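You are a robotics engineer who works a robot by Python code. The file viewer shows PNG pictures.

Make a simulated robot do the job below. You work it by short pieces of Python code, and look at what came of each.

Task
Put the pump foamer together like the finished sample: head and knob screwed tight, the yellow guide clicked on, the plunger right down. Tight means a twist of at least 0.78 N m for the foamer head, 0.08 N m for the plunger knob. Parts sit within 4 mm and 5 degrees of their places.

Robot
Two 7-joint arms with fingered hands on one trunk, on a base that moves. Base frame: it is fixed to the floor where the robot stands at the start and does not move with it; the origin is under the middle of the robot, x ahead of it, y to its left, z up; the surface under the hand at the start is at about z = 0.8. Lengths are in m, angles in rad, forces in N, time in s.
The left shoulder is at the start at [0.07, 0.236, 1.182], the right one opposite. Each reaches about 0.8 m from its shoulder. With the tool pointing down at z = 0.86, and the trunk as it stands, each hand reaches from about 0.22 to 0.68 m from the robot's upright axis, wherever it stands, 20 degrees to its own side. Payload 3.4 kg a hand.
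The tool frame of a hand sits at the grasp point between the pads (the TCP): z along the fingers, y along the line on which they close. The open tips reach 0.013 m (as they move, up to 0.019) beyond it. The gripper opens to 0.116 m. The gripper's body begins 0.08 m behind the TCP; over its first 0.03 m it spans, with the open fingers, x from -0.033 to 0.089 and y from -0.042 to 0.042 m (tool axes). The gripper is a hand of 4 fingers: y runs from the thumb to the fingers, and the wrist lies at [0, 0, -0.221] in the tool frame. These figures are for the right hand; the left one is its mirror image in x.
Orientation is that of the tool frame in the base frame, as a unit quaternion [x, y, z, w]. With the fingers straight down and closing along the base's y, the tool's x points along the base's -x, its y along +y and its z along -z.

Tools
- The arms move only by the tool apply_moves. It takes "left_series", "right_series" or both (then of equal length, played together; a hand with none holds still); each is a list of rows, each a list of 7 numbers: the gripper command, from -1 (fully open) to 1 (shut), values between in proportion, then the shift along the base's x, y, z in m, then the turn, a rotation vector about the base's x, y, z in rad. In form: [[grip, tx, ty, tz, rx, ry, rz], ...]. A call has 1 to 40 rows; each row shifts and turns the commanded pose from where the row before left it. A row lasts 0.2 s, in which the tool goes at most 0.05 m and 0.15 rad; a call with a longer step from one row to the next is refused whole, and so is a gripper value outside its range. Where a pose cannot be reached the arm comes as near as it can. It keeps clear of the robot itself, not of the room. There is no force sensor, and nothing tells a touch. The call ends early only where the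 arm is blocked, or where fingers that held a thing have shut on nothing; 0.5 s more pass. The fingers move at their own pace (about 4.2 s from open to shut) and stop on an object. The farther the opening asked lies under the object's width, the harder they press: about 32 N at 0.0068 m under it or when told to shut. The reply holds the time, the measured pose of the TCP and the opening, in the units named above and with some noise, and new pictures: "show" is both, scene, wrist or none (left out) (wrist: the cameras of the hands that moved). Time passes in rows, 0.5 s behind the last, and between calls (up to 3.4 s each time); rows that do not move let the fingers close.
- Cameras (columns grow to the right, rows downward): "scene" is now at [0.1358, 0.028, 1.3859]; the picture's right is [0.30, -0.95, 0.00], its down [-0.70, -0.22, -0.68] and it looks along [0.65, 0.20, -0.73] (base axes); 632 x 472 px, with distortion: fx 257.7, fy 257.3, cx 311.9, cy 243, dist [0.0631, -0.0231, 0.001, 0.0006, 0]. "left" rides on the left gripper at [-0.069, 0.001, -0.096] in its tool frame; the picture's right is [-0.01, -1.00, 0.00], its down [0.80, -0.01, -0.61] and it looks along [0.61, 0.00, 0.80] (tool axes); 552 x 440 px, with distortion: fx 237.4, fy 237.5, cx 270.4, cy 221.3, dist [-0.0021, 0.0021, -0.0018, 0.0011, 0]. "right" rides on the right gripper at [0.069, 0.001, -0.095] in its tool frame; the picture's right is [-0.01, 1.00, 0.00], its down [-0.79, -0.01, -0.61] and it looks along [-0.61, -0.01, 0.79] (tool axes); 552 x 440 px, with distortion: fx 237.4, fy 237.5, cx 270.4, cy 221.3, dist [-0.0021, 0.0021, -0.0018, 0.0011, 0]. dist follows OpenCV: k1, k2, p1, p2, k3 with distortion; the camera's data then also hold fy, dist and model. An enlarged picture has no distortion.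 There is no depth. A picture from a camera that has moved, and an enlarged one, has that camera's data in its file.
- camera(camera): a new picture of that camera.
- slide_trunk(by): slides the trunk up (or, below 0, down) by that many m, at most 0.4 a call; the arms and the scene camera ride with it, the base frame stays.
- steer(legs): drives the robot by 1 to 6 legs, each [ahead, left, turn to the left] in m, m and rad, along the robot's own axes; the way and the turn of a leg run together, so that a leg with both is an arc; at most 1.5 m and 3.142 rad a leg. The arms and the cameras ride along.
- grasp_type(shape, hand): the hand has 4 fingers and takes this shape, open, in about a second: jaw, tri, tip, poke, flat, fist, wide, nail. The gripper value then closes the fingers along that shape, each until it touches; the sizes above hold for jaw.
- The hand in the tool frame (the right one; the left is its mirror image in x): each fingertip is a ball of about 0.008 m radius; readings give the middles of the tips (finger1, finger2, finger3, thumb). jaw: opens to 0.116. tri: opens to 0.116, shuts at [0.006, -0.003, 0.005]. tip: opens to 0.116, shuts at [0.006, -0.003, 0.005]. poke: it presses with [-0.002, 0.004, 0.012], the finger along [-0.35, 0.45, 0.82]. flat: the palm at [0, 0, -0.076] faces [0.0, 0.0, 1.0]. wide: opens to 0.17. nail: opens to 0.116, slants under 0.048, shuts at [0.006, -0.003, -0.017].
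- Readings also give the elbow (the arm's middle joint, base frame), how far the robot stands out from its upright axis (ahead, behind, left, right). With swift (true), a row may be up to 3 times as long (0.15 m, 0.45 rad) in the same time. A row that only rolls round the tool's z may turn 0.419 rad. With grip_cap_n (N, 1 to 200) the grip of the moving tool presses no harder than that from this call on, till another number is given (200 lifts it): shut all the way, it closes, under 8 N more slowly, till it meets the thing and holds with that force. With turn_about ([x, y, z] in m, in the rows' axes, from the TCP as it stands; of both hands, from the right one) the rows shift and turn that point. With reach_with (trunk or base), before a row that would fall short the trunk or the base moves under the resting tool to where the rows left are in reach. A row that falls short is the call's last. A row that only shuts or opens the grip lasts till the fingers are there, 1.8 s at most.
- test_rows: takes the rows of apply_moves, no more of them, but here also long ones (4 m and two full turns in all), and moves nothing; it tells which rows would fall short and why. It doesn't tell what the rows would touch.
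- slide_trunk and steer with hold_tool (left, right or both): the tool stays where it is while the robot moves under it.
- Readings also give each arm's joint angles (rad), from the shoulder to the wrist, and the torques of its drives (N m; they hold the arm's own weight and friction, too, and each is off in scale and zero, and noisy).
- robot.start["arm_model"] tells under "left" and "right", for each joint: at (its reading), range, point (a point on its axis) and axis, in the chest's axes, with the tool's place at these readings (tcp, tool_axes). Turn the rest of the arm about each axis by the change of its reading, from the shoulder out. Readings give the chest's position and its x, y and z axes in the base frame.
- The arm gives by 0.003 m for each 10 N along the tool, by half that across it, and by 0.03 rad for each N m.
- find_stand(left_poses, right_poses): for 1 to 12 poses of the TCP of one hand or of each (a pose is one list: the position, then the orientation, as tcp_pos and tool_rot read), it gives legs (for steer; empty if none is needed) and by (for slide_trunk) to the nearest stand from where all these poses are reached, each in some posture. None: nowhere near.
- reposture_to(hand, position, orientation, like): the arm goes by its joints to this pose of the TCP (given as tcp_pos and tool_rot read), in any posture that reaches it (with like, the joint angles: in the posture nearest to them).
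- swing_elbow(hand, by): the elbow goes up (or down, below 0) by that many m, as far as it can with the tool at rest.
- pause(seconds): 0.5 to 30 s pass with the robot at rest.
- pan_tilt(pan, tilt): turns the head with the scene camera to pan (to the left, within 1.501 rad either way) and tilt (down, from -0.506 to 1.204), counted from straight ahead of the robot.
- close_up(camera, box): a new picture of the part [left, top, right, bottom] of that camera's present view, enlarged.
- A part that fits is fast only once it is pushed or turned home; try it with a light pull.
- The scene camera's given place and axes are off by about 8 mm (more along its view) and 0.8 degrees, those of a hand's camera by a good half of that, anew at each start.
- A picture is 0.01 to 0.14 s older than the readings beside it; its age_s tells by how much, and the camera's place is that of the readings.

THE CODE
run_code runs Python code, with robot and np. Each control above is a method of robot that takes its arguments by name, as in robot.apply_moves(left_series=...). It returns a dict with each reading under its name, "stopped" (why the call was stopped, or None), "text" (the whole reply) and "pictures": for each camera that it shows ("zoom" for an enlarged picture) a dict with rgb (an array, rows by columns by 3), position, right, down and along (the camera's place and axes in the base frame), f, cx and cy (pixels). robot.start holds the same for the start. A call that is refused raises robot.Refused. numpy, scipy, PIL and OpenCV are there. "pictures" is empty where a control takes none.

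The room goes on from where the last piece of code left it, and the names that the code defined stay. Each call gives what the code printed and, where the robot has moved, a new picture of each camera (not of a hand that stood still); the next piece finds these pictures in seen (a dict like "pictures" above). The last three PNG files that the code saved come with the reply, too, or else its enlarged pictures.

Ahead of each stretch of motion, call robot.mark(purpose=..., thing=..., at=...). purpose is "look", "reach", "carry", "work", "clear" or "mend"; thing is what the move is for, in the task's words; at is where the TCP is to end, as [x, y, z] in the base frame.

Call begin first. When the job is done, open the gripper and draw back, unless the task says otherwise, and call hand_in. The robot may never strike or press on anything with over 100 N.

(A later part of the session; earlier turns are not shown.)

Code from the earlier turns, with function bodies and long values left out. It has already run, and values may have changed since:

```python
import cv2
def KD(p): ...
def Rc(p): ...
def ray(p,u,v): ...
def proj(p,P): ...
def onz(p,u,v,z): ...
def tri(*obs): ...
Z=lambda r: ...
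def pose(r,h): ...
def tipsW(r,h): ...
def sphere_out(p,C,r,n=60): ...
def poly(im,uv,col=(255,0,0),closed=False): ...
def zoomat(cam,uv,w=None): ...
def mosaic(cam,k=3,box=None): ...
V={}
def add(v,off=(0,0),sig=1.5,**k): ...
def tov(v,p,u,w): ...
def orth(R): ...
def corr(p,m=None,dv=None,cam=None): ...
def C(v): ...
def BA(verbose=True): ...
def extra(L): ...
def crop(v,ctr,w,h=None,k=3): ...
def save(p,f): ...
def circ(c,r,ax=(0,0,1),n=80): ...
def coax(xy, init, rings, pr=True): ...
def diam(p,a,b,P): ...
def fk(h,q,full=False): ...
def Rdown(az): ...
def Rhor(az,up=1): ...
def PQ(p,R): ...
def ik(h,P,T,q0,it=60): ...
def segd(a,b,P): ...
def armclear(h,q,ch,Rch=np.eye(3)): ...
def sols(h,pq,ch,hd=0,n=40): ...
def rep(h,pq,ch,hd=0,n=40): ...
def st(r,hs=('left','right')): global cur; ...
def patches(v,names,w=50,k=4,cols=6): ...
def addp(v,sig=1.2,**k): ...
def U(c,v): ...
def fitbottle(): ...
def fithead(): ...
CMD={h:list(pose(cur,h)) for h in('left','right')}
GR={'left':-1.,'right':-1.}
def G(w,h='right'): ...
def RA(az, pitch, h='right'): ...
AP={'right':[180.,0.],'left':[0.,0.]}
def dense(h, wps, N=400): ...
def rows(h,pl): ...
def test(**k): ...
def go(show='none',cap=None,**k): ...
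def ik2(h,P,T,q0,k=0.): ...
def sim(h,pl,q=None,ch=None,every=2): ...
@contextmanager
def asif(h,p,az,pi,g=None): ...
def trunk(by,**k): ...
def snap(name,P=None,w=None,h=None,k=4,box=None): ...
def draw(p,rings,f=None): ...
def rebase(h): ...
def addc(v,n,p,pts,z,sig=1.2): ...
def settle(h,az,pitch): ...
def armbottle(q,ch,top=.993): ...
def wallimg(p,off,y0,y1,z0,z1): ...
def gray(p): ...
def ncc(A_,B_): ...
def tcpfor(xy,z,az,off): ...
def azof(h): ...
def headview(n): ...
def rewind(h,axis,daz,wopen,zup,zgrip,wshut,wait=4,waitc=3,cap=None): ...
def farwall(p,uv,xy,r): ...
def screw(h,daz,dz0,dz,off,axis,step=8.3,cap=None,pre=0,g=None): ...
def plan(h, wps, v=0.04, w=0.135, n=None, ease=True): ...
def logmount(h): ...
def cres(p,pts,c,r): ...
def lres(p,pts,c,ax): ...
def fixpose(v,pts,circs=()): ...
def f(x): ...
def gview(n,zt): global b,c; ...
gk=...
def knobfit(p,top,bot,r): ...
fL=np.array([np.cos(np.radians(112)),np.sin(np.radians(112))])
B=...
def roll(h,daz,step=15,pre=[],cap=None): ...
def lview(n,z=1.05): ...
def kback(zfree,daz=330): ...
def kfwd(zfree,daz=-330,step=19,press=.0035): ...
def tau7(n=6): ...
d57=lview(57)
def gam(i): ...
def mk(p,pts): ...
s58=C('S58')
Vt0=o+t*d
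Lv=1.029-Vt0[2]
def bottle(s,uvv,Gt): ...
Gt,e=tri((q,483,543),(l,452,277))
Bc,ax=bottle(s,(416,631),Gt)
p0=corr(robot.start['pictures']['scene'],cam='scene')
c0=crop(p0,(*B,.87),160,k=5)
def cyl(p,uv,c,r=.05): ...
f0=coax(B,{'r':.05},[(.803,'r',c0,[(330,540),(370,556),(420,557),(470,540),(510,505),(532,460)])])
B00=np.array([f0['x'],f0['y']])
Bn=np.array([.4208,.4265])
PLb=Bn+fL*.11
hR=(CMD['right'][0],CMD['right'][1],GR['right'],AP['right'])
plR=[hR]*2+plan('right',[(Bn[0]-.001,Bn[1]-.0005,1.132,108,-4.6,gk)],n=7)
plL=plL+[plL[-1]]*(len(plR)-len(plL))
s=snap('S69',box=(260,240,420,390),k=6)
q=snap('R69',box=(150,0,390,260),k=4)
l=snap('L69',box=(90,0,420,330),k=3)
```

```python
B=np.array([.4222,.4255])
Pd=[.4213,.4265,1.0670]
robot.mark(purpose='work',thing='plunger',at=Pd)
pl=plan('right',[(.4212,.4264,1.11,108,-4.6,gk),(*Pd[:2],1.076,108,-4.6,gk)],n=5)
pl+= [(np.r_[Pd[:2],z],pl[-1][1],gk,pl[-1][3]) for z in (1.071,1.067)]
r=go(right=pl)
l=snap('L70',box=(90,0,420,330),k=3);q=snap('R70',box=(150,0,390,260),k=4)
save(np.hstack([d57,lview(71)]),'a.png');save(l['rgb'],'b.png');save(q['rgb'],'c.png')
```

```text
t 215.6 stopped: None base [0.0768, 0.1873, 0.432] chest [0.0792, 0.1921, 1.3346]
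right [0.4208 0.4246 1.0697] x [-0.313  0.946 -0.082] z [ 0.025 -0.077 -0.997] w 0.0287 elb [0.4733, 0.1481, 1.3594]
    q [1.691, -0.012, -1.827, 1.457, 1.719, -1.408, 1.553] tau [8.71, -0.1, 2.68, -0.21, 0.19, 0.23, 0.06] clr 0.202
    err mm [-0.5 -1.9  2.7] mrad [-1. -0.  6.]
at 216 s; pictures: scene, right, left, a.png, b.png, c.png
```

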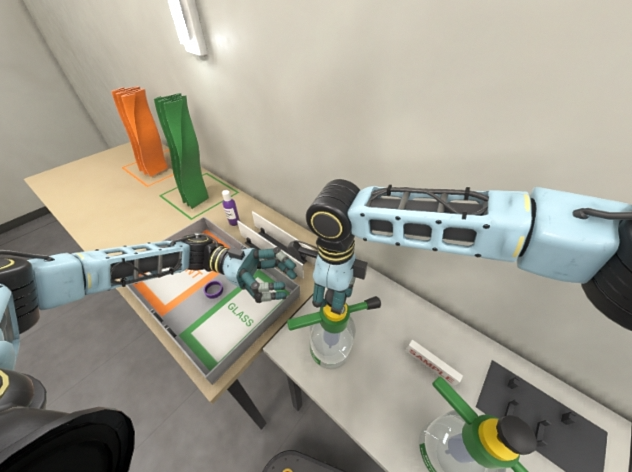

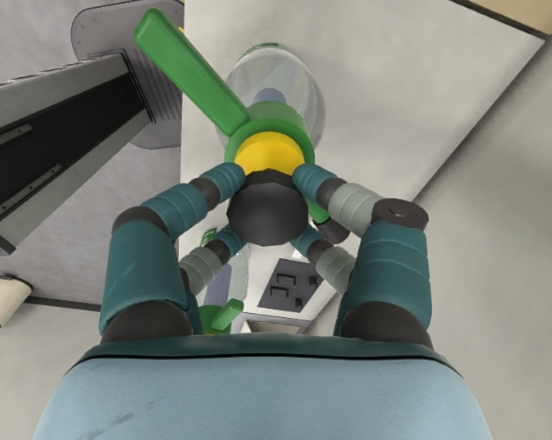

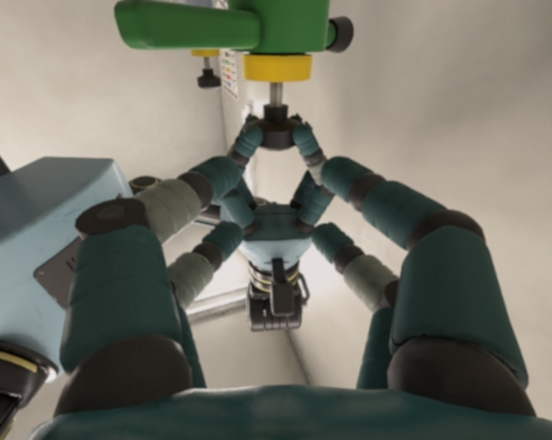

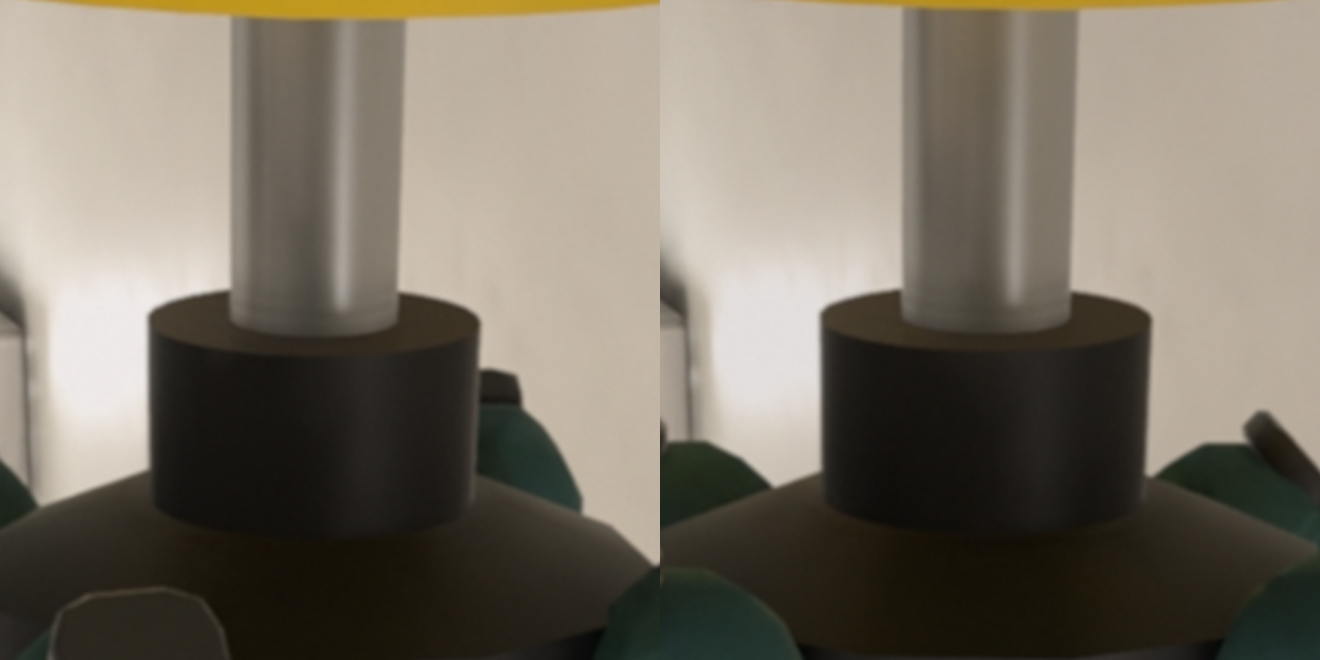

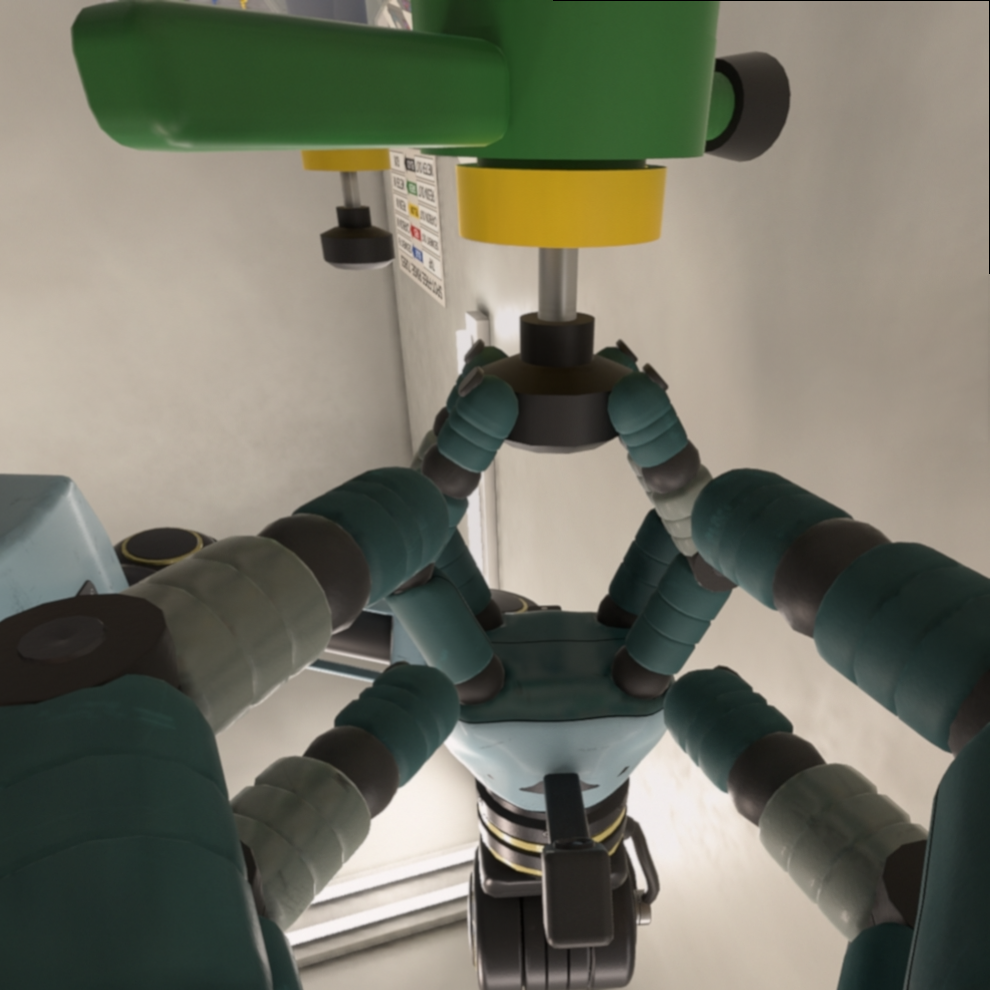

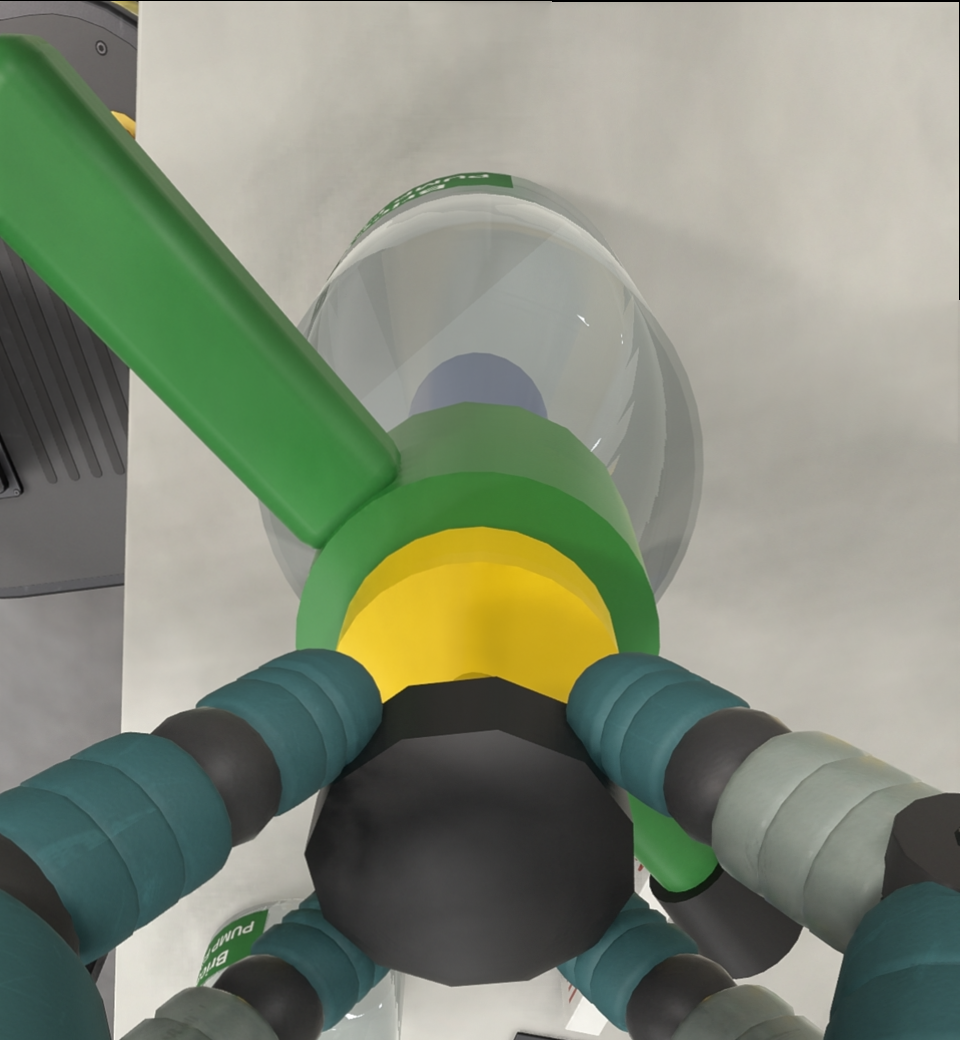

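```python
robot.mark(purpose='clear',thing='plunger knob',at=[.42,.36,1.16])
T=CMD['right'][1]
r=go(right=[(np.r_[Pd[:2],1.0695],T,G(.056),AP['right'])]*5)
print(r['right_fingertips'])
def gap(n,TP):
    i=crop('L%d'%n,TP,200,120,k=3.3)['rgb'];g=i.astype(float).mean(2)
    row=g[280];xs=np.where(row<70)[0];xs=xs[(xs>40)&(xs<590)];xc=int(xs.min()+247)
    p=g[:,xc-25:xc+10].mean(1);dp=np.gradient(p)
    y1=150+np.argmin(dp[150:225]);w=np.clip(-dp[y1-8:y1+9],0,None);y1s=(w*np.arange(y1-8,y1+9)).sum()/w.sum()
    y2=y1+18+np.argmin(dp[y1+18:y1+70]);w=np.clip(-dp[y2-8:y2+9],0,None);y2s=(w*np.arange(y2-8,y2+9)).sum()/w.sum()
    print(n,xc,round(y1s,1),round(y2s,1),round(y2s-y1s,1))
lview(72)
for n in (53,54,55,57): gap(n,(.4326,.3961,1.05))
for n in (71,72): gap(n,(*B,1.05))
s=snap('S72',box=(260,240,420,390),k=6);save(s['rgb'],'a.png')
```

```text
t 216.7 stopped: None base [0.0768, 0.1874, 0.432] chest [0.0791, 0.1933, 1.3344]
right [0.4206 0.4242 1.0693] x [-0.313  0.946 -0.08 ] z [ 0.027 -0.076 -0.997] w 0.0561 elb [0.4754, 0.1487, 1.3593]
    q [1.691, -0.009, -1.827, 1.464, 1.717, -1.408, 1.555] tau [12.45, 0.97, 4.84, -1.27, -0.06, -0.07, 0.1] clr 0.202
    err mm [-0.7 -2.3 -0.2] mrad [ 0. -1.  6.]
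[[0.0187, 0.0357, 0.0035], [-0.0188, 0.0372, 0.0042], [-0.0187, -0.0371, 0.0042], [0.0194, -0.0362, 0.0043]]
53 288 206.1 247.8 41.7
54 333 204.4 246.7 42.3
55 316 205.0 236.4 31.5
57 310 206.2 236.4 30.2
71 329 201.5 228.8 27.3
72 340 182.1 211.5 29.4
at 217 s; pictures: scene, right, left, a.png
```

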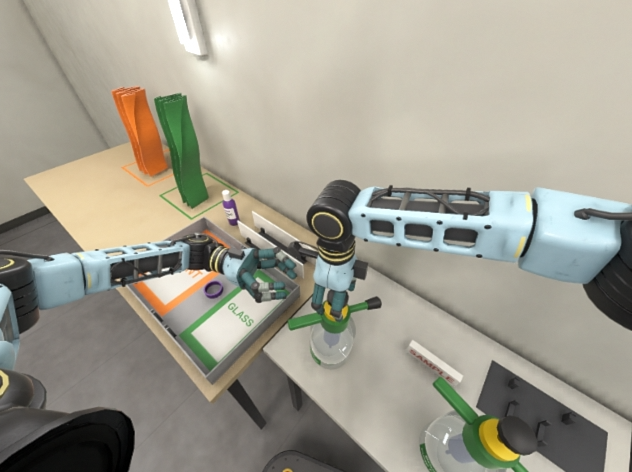

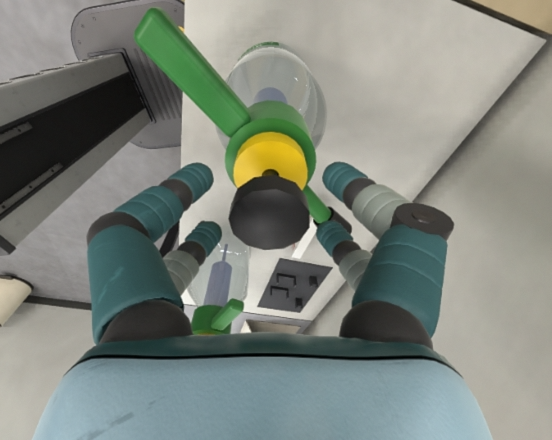

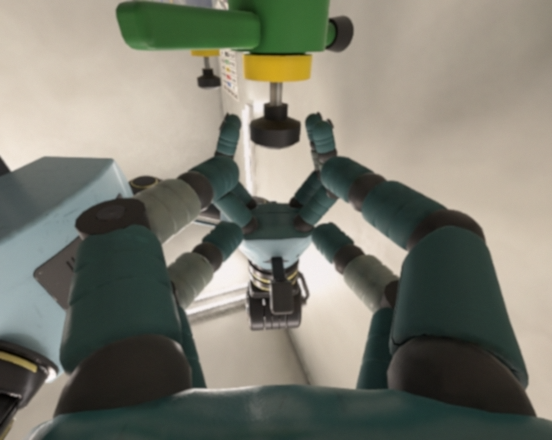

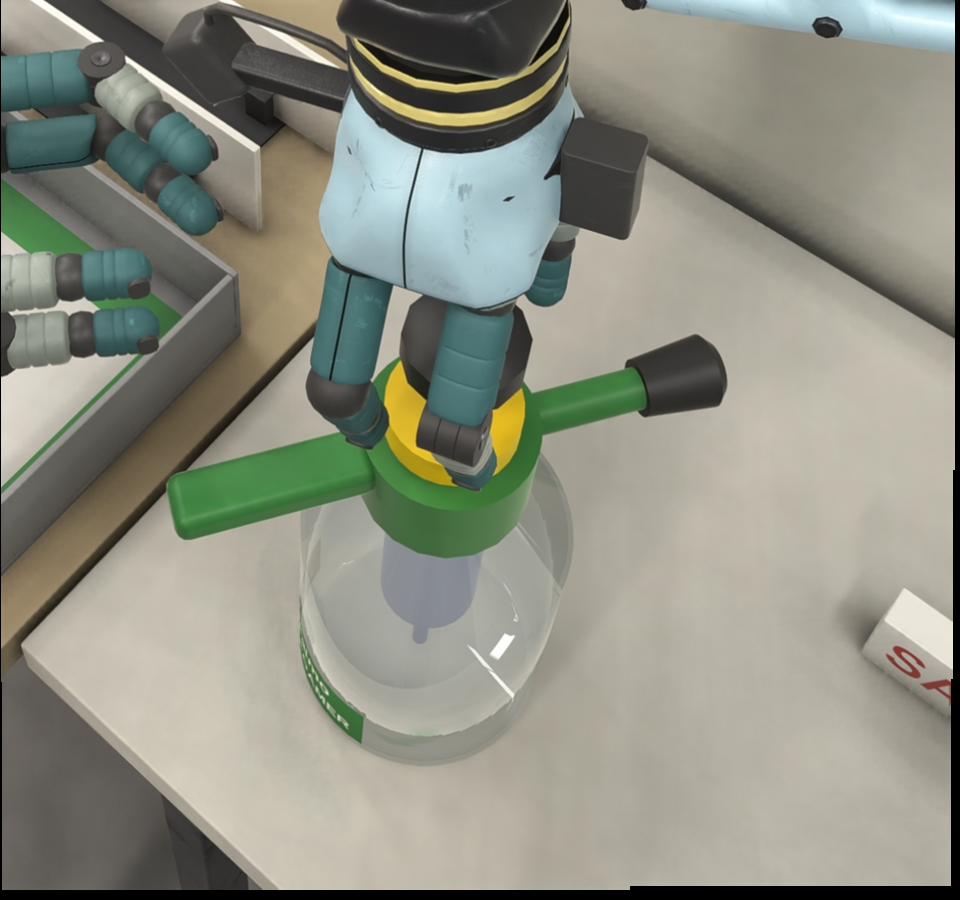

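```python
lz=snap('L73',box=(170,0,370,170),k=5)
plR=plan('right',[(.420,.426,1.115,108,-4.6,G(.06)),(.405,.31,1.175,108,-4.6,G(.06))],n=8)
plL=plan('left',[(.366,.585,1.11,112,-90,G(.05,'left'))],n=8)
sim('right',plR);sim('left',plL)
ok=test(left=plL,right=plR);save(lz['rgb'][::-1,::-1].copy(),'a.png')
```

```text
1 [0.42  0.426 1.109] [108.  -5.   0.] [ 1.75 -0.01 -1.77  1.45  1.77 -1.48  1.54] elb [0.47 0.15 1.38] clr 0.212 
3 [0.415 0.398 1.15 ] [108.  -5.   0.] [ 1.83  0.1  -1.71  1.6   1.82 -1.53  1.59] elb [0.48 0.12 1.4 ] clr 0.225 
5 [0.41  0.349 1.168] [108.  -5.   0.] [ 1.88  0.27 -1.69  1.83  1.85 -1.55  1.65] elb [0.49 0.08 1.41] clr 0.233 
7 [0.405 0.31  1.175] [108.  -5.   0.] [ 1.9   0.39 -1.67  1.99  1.87 -1.55  1.69] elb [0.5  0.04 1.42] clr 0.227 
1 [0.377 0.541 1.08 ] [112. -90.   0.] [ 0.79  1.12 -1.35  1.42 -0.13  1.33 -0.54] elb [0.04 0.69 1.24] clr 0.384 
3 [0.373 0.557 1.091] [112. -90.   0.] [ 0.81  1.15 -1.34  1.4  -0.12  1.37 -0.52] elb [0.04 0.69 1.24] clr 0.402 
5 [0.369 0.573 1.102] [112. -90.   0.] [ 0.83  1.17 -1.33  1.38 -0.12  1.42 -0.5 ] elb [0.03 0.7  1.25] clr 0.421 
7 [0.366 0.585 1.11 ] [112. -90.   0.] [ 0.84  1.18 -1.32  1.36 -0.12  1.45 -0.48] elb [0.03 0.7  1.25] clr 0.435 
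test: every row is in reach
at 217 s; pictures: scene, a.png
```

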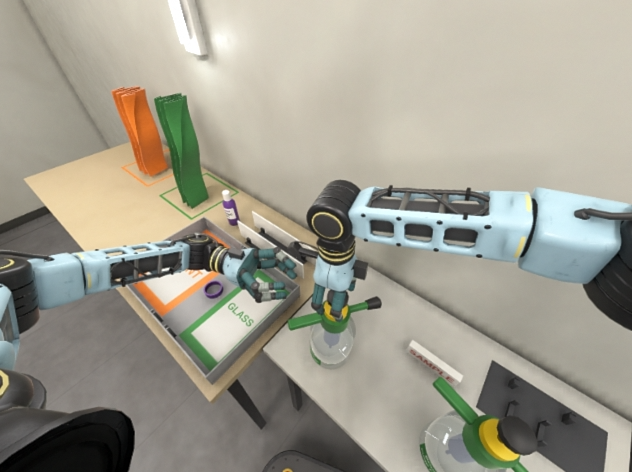

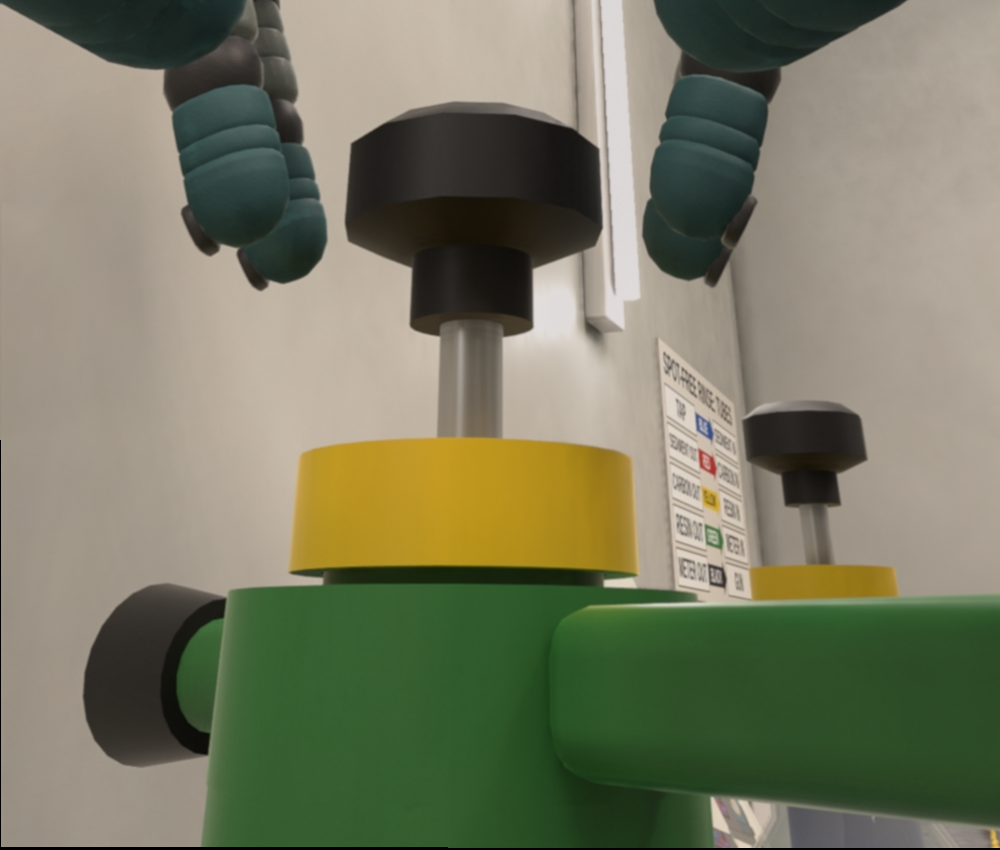

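```python
robot.mark(purpose='clear',thing='pump foamer',at=[.405,.31,1.175])
r=go(left=plL,right=plR)
l=snap('L74',box=(130,20,370,200),k=5)
s=snap('S74',box=(260,270,580,472),k=4)
save(l['rgb'][::-1,::-1].copy(),'a.png');save(s['rgb'],'b.png')
```

```text
t 219.6 stopped: None base [0.0768, 0.1873, 0.432] chest [0.0806, 0.1933, 1.3336]
left [0.3647 0.5856 1.1113] x [-0.007 -0.     1.   ] z [ 0.378 -0.926  0.002] w 0.0498 elb [0.0277, 0.6972, 1.255]
    q [0.826, 1.199, -1.304, 1.386, -0.119, 1.44, -0.483] tau [5.98, 6.51, 4.74, 1.4, 0.92, 0.26, 0.03] clr 0.434
right [0.4037 0.3084 1.1753] x [-0.313  0.946 -0.082] z [ 0.025 -0.077 -0.997] w 0.0591 elb [0.4986, 0.0384, 1.4188]
    q [1.915, 0.401, -1.677, 2.007, 1.878, -1.548, 1.688] tau [10.14, 0.29, 4.68, -1.83, -0.07, -0.04, 0.11] clr 0.226
    err mm [-1.3  0.6  1.3] mrad [ 0. -7.  3.]
    err mm [-1.3 -1.6  0.3] mrad [-1. -0.  6.]
at 220 s; pictures: scene, right, left, a.png, b.png
```

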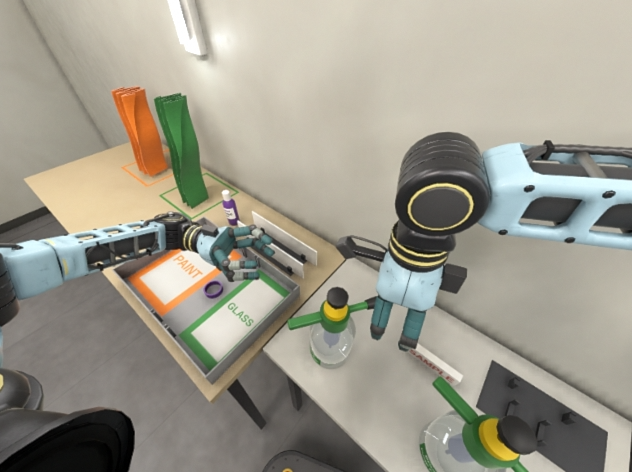

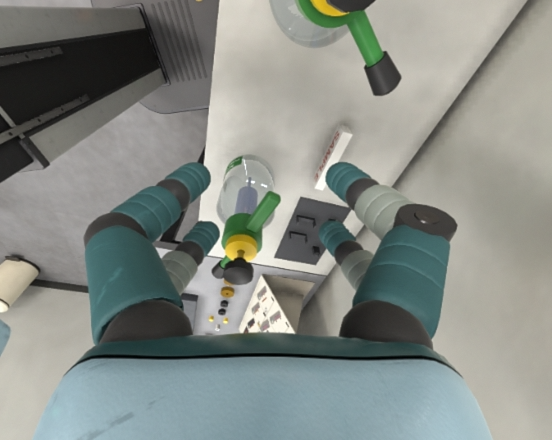

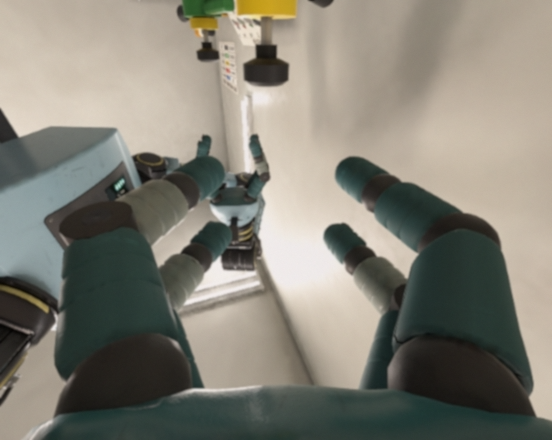

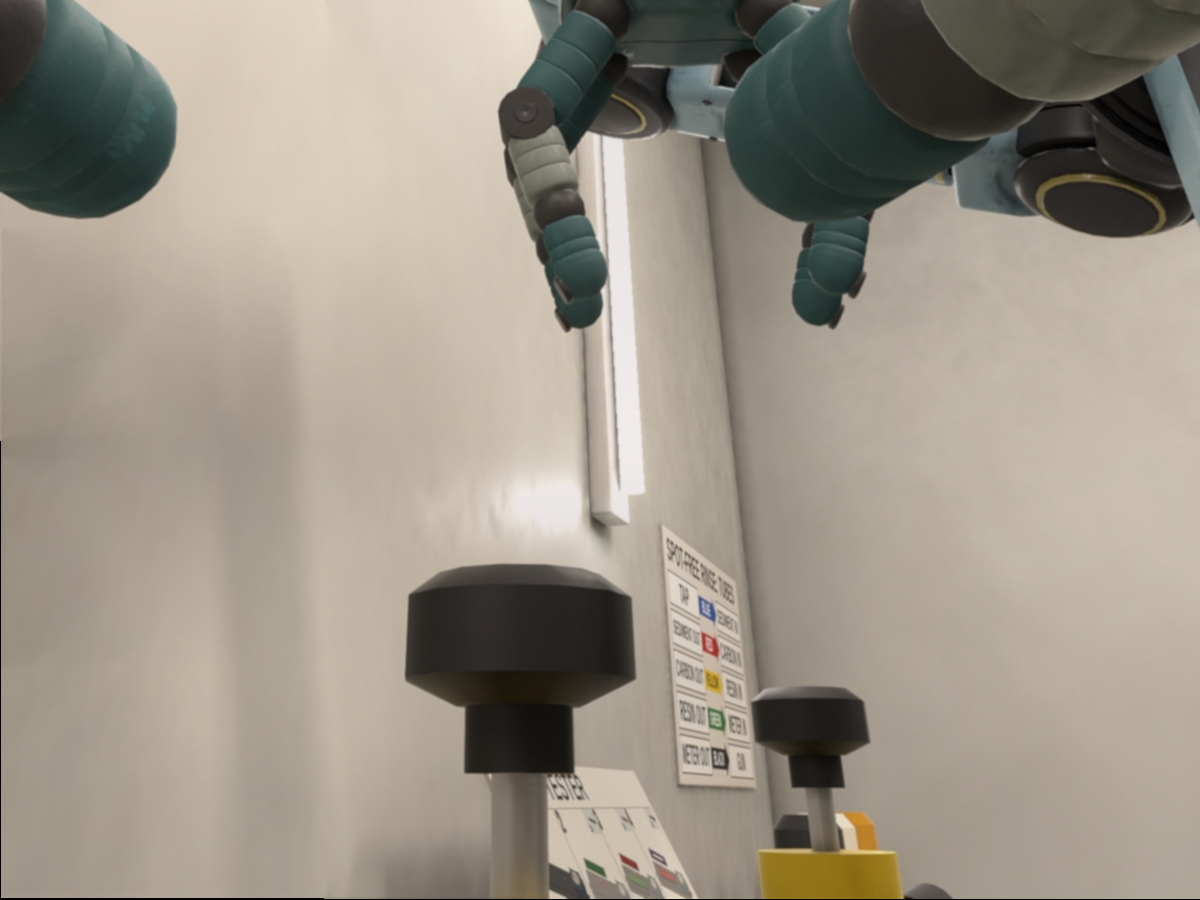

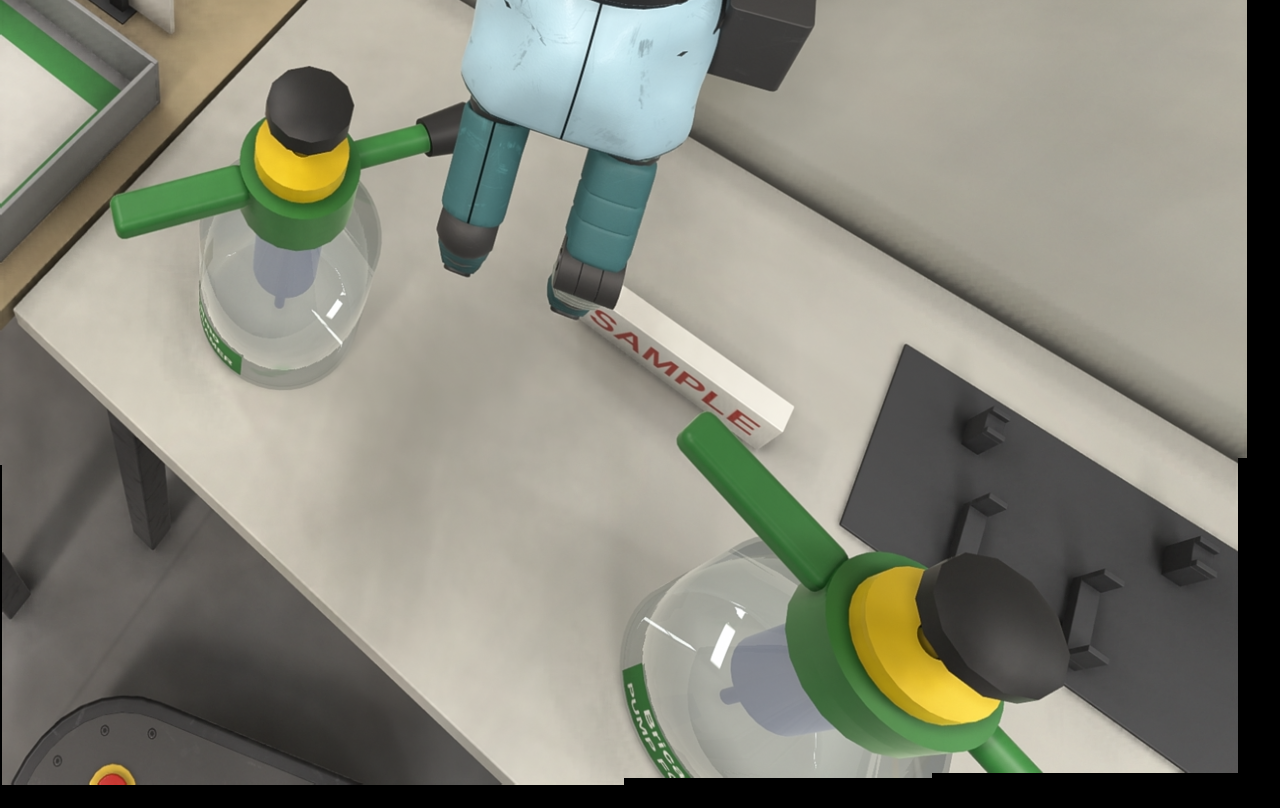

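```python
l=snap('L75',box=(165,0,345,100),k=6)
SB=np.array([.422,.105])
def rect(p,c,k=7000):
    o=np.array(p['position']);f=np.r_[c-o[:2],0];f/=np.linalg.norm(f);rt=np.cross(f,[0,0,1])
    xs=np.arange(-.04,.04,1/k);zs=np.arange(1.09,.99,-1/k);X,Z=np.meshgrid(xs,zs)
    P=np.r_[c,0]+X.reshape(-1,1)*rt+Z.reshape(-1,1)*np.array([0,0,1.]);uv=proj(p,P).reshape(*X.shape,2).astype(np.float32)
    return cv2.remap(p['rgb'],uv[...,0],uv[...,1],cv2.INTER_CUBIC)
im=np.hstack([rect(l,B),rect(l,SB)])
for z in (1.075,1.0477,1.029,1.013):
    y=int((1.09-z)*7000);cv2.line(im,(0,y),(im.shape[1],y),(255,0,0),1)
save(im,'a.png')
s72=C('S72')
def hz(p,uvh,uvn):
    a_=onz(p,*uvh,1.003);b_=onz(p,*uvn,1.003);return np.degrees(np.arctan2(*(a_-b_)[:2][::-1]))
print('before: handle',hz(s58,(430,543),(575,470)),'label',cyl(s58,(578,700),np.array([.4326,.3961]),.054))
print('now: handle',hz(s72,(177,506),(368,462)),'label',cyl(s72,(361,742),np.array([.4215,.4238]),.054))
```

```text
before: handle 159.69844169991654 label (np.float64(206.32936274966207), np.float64(0.8084756561362002))
now: handle 146.36312174570594 label (np.float64(192.04828840909425), np.float64(0.8086260333499873))
at 220 s; pictures: a.png
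```

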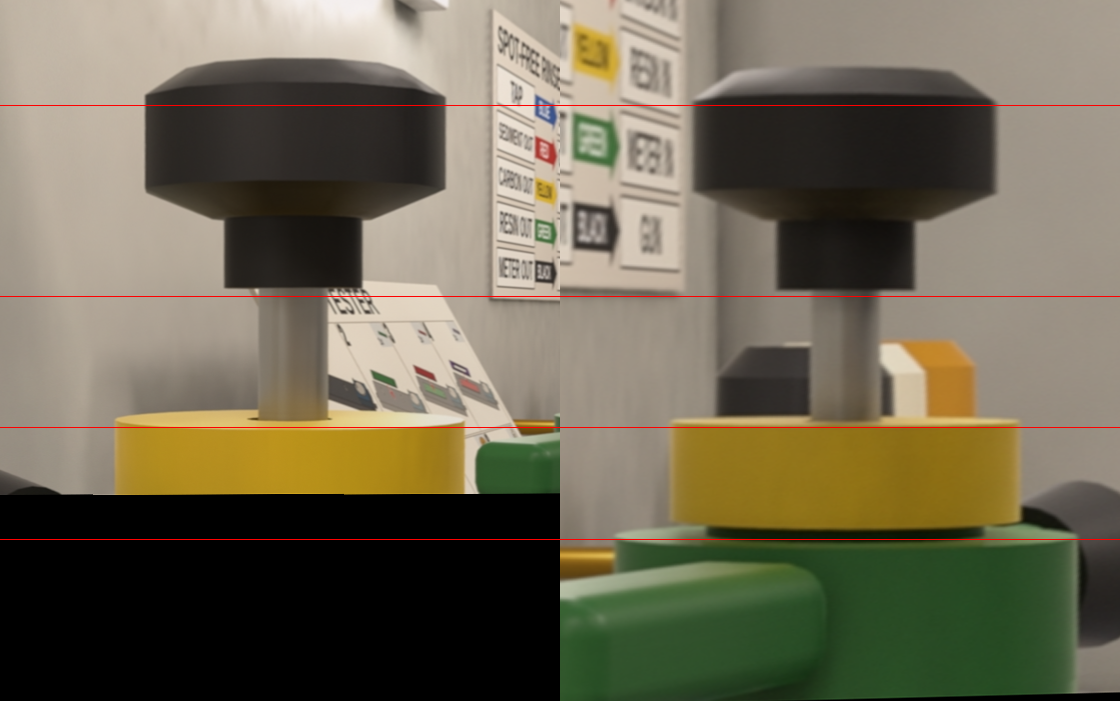

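Request:
hand_in()

```text
Handed in.
```

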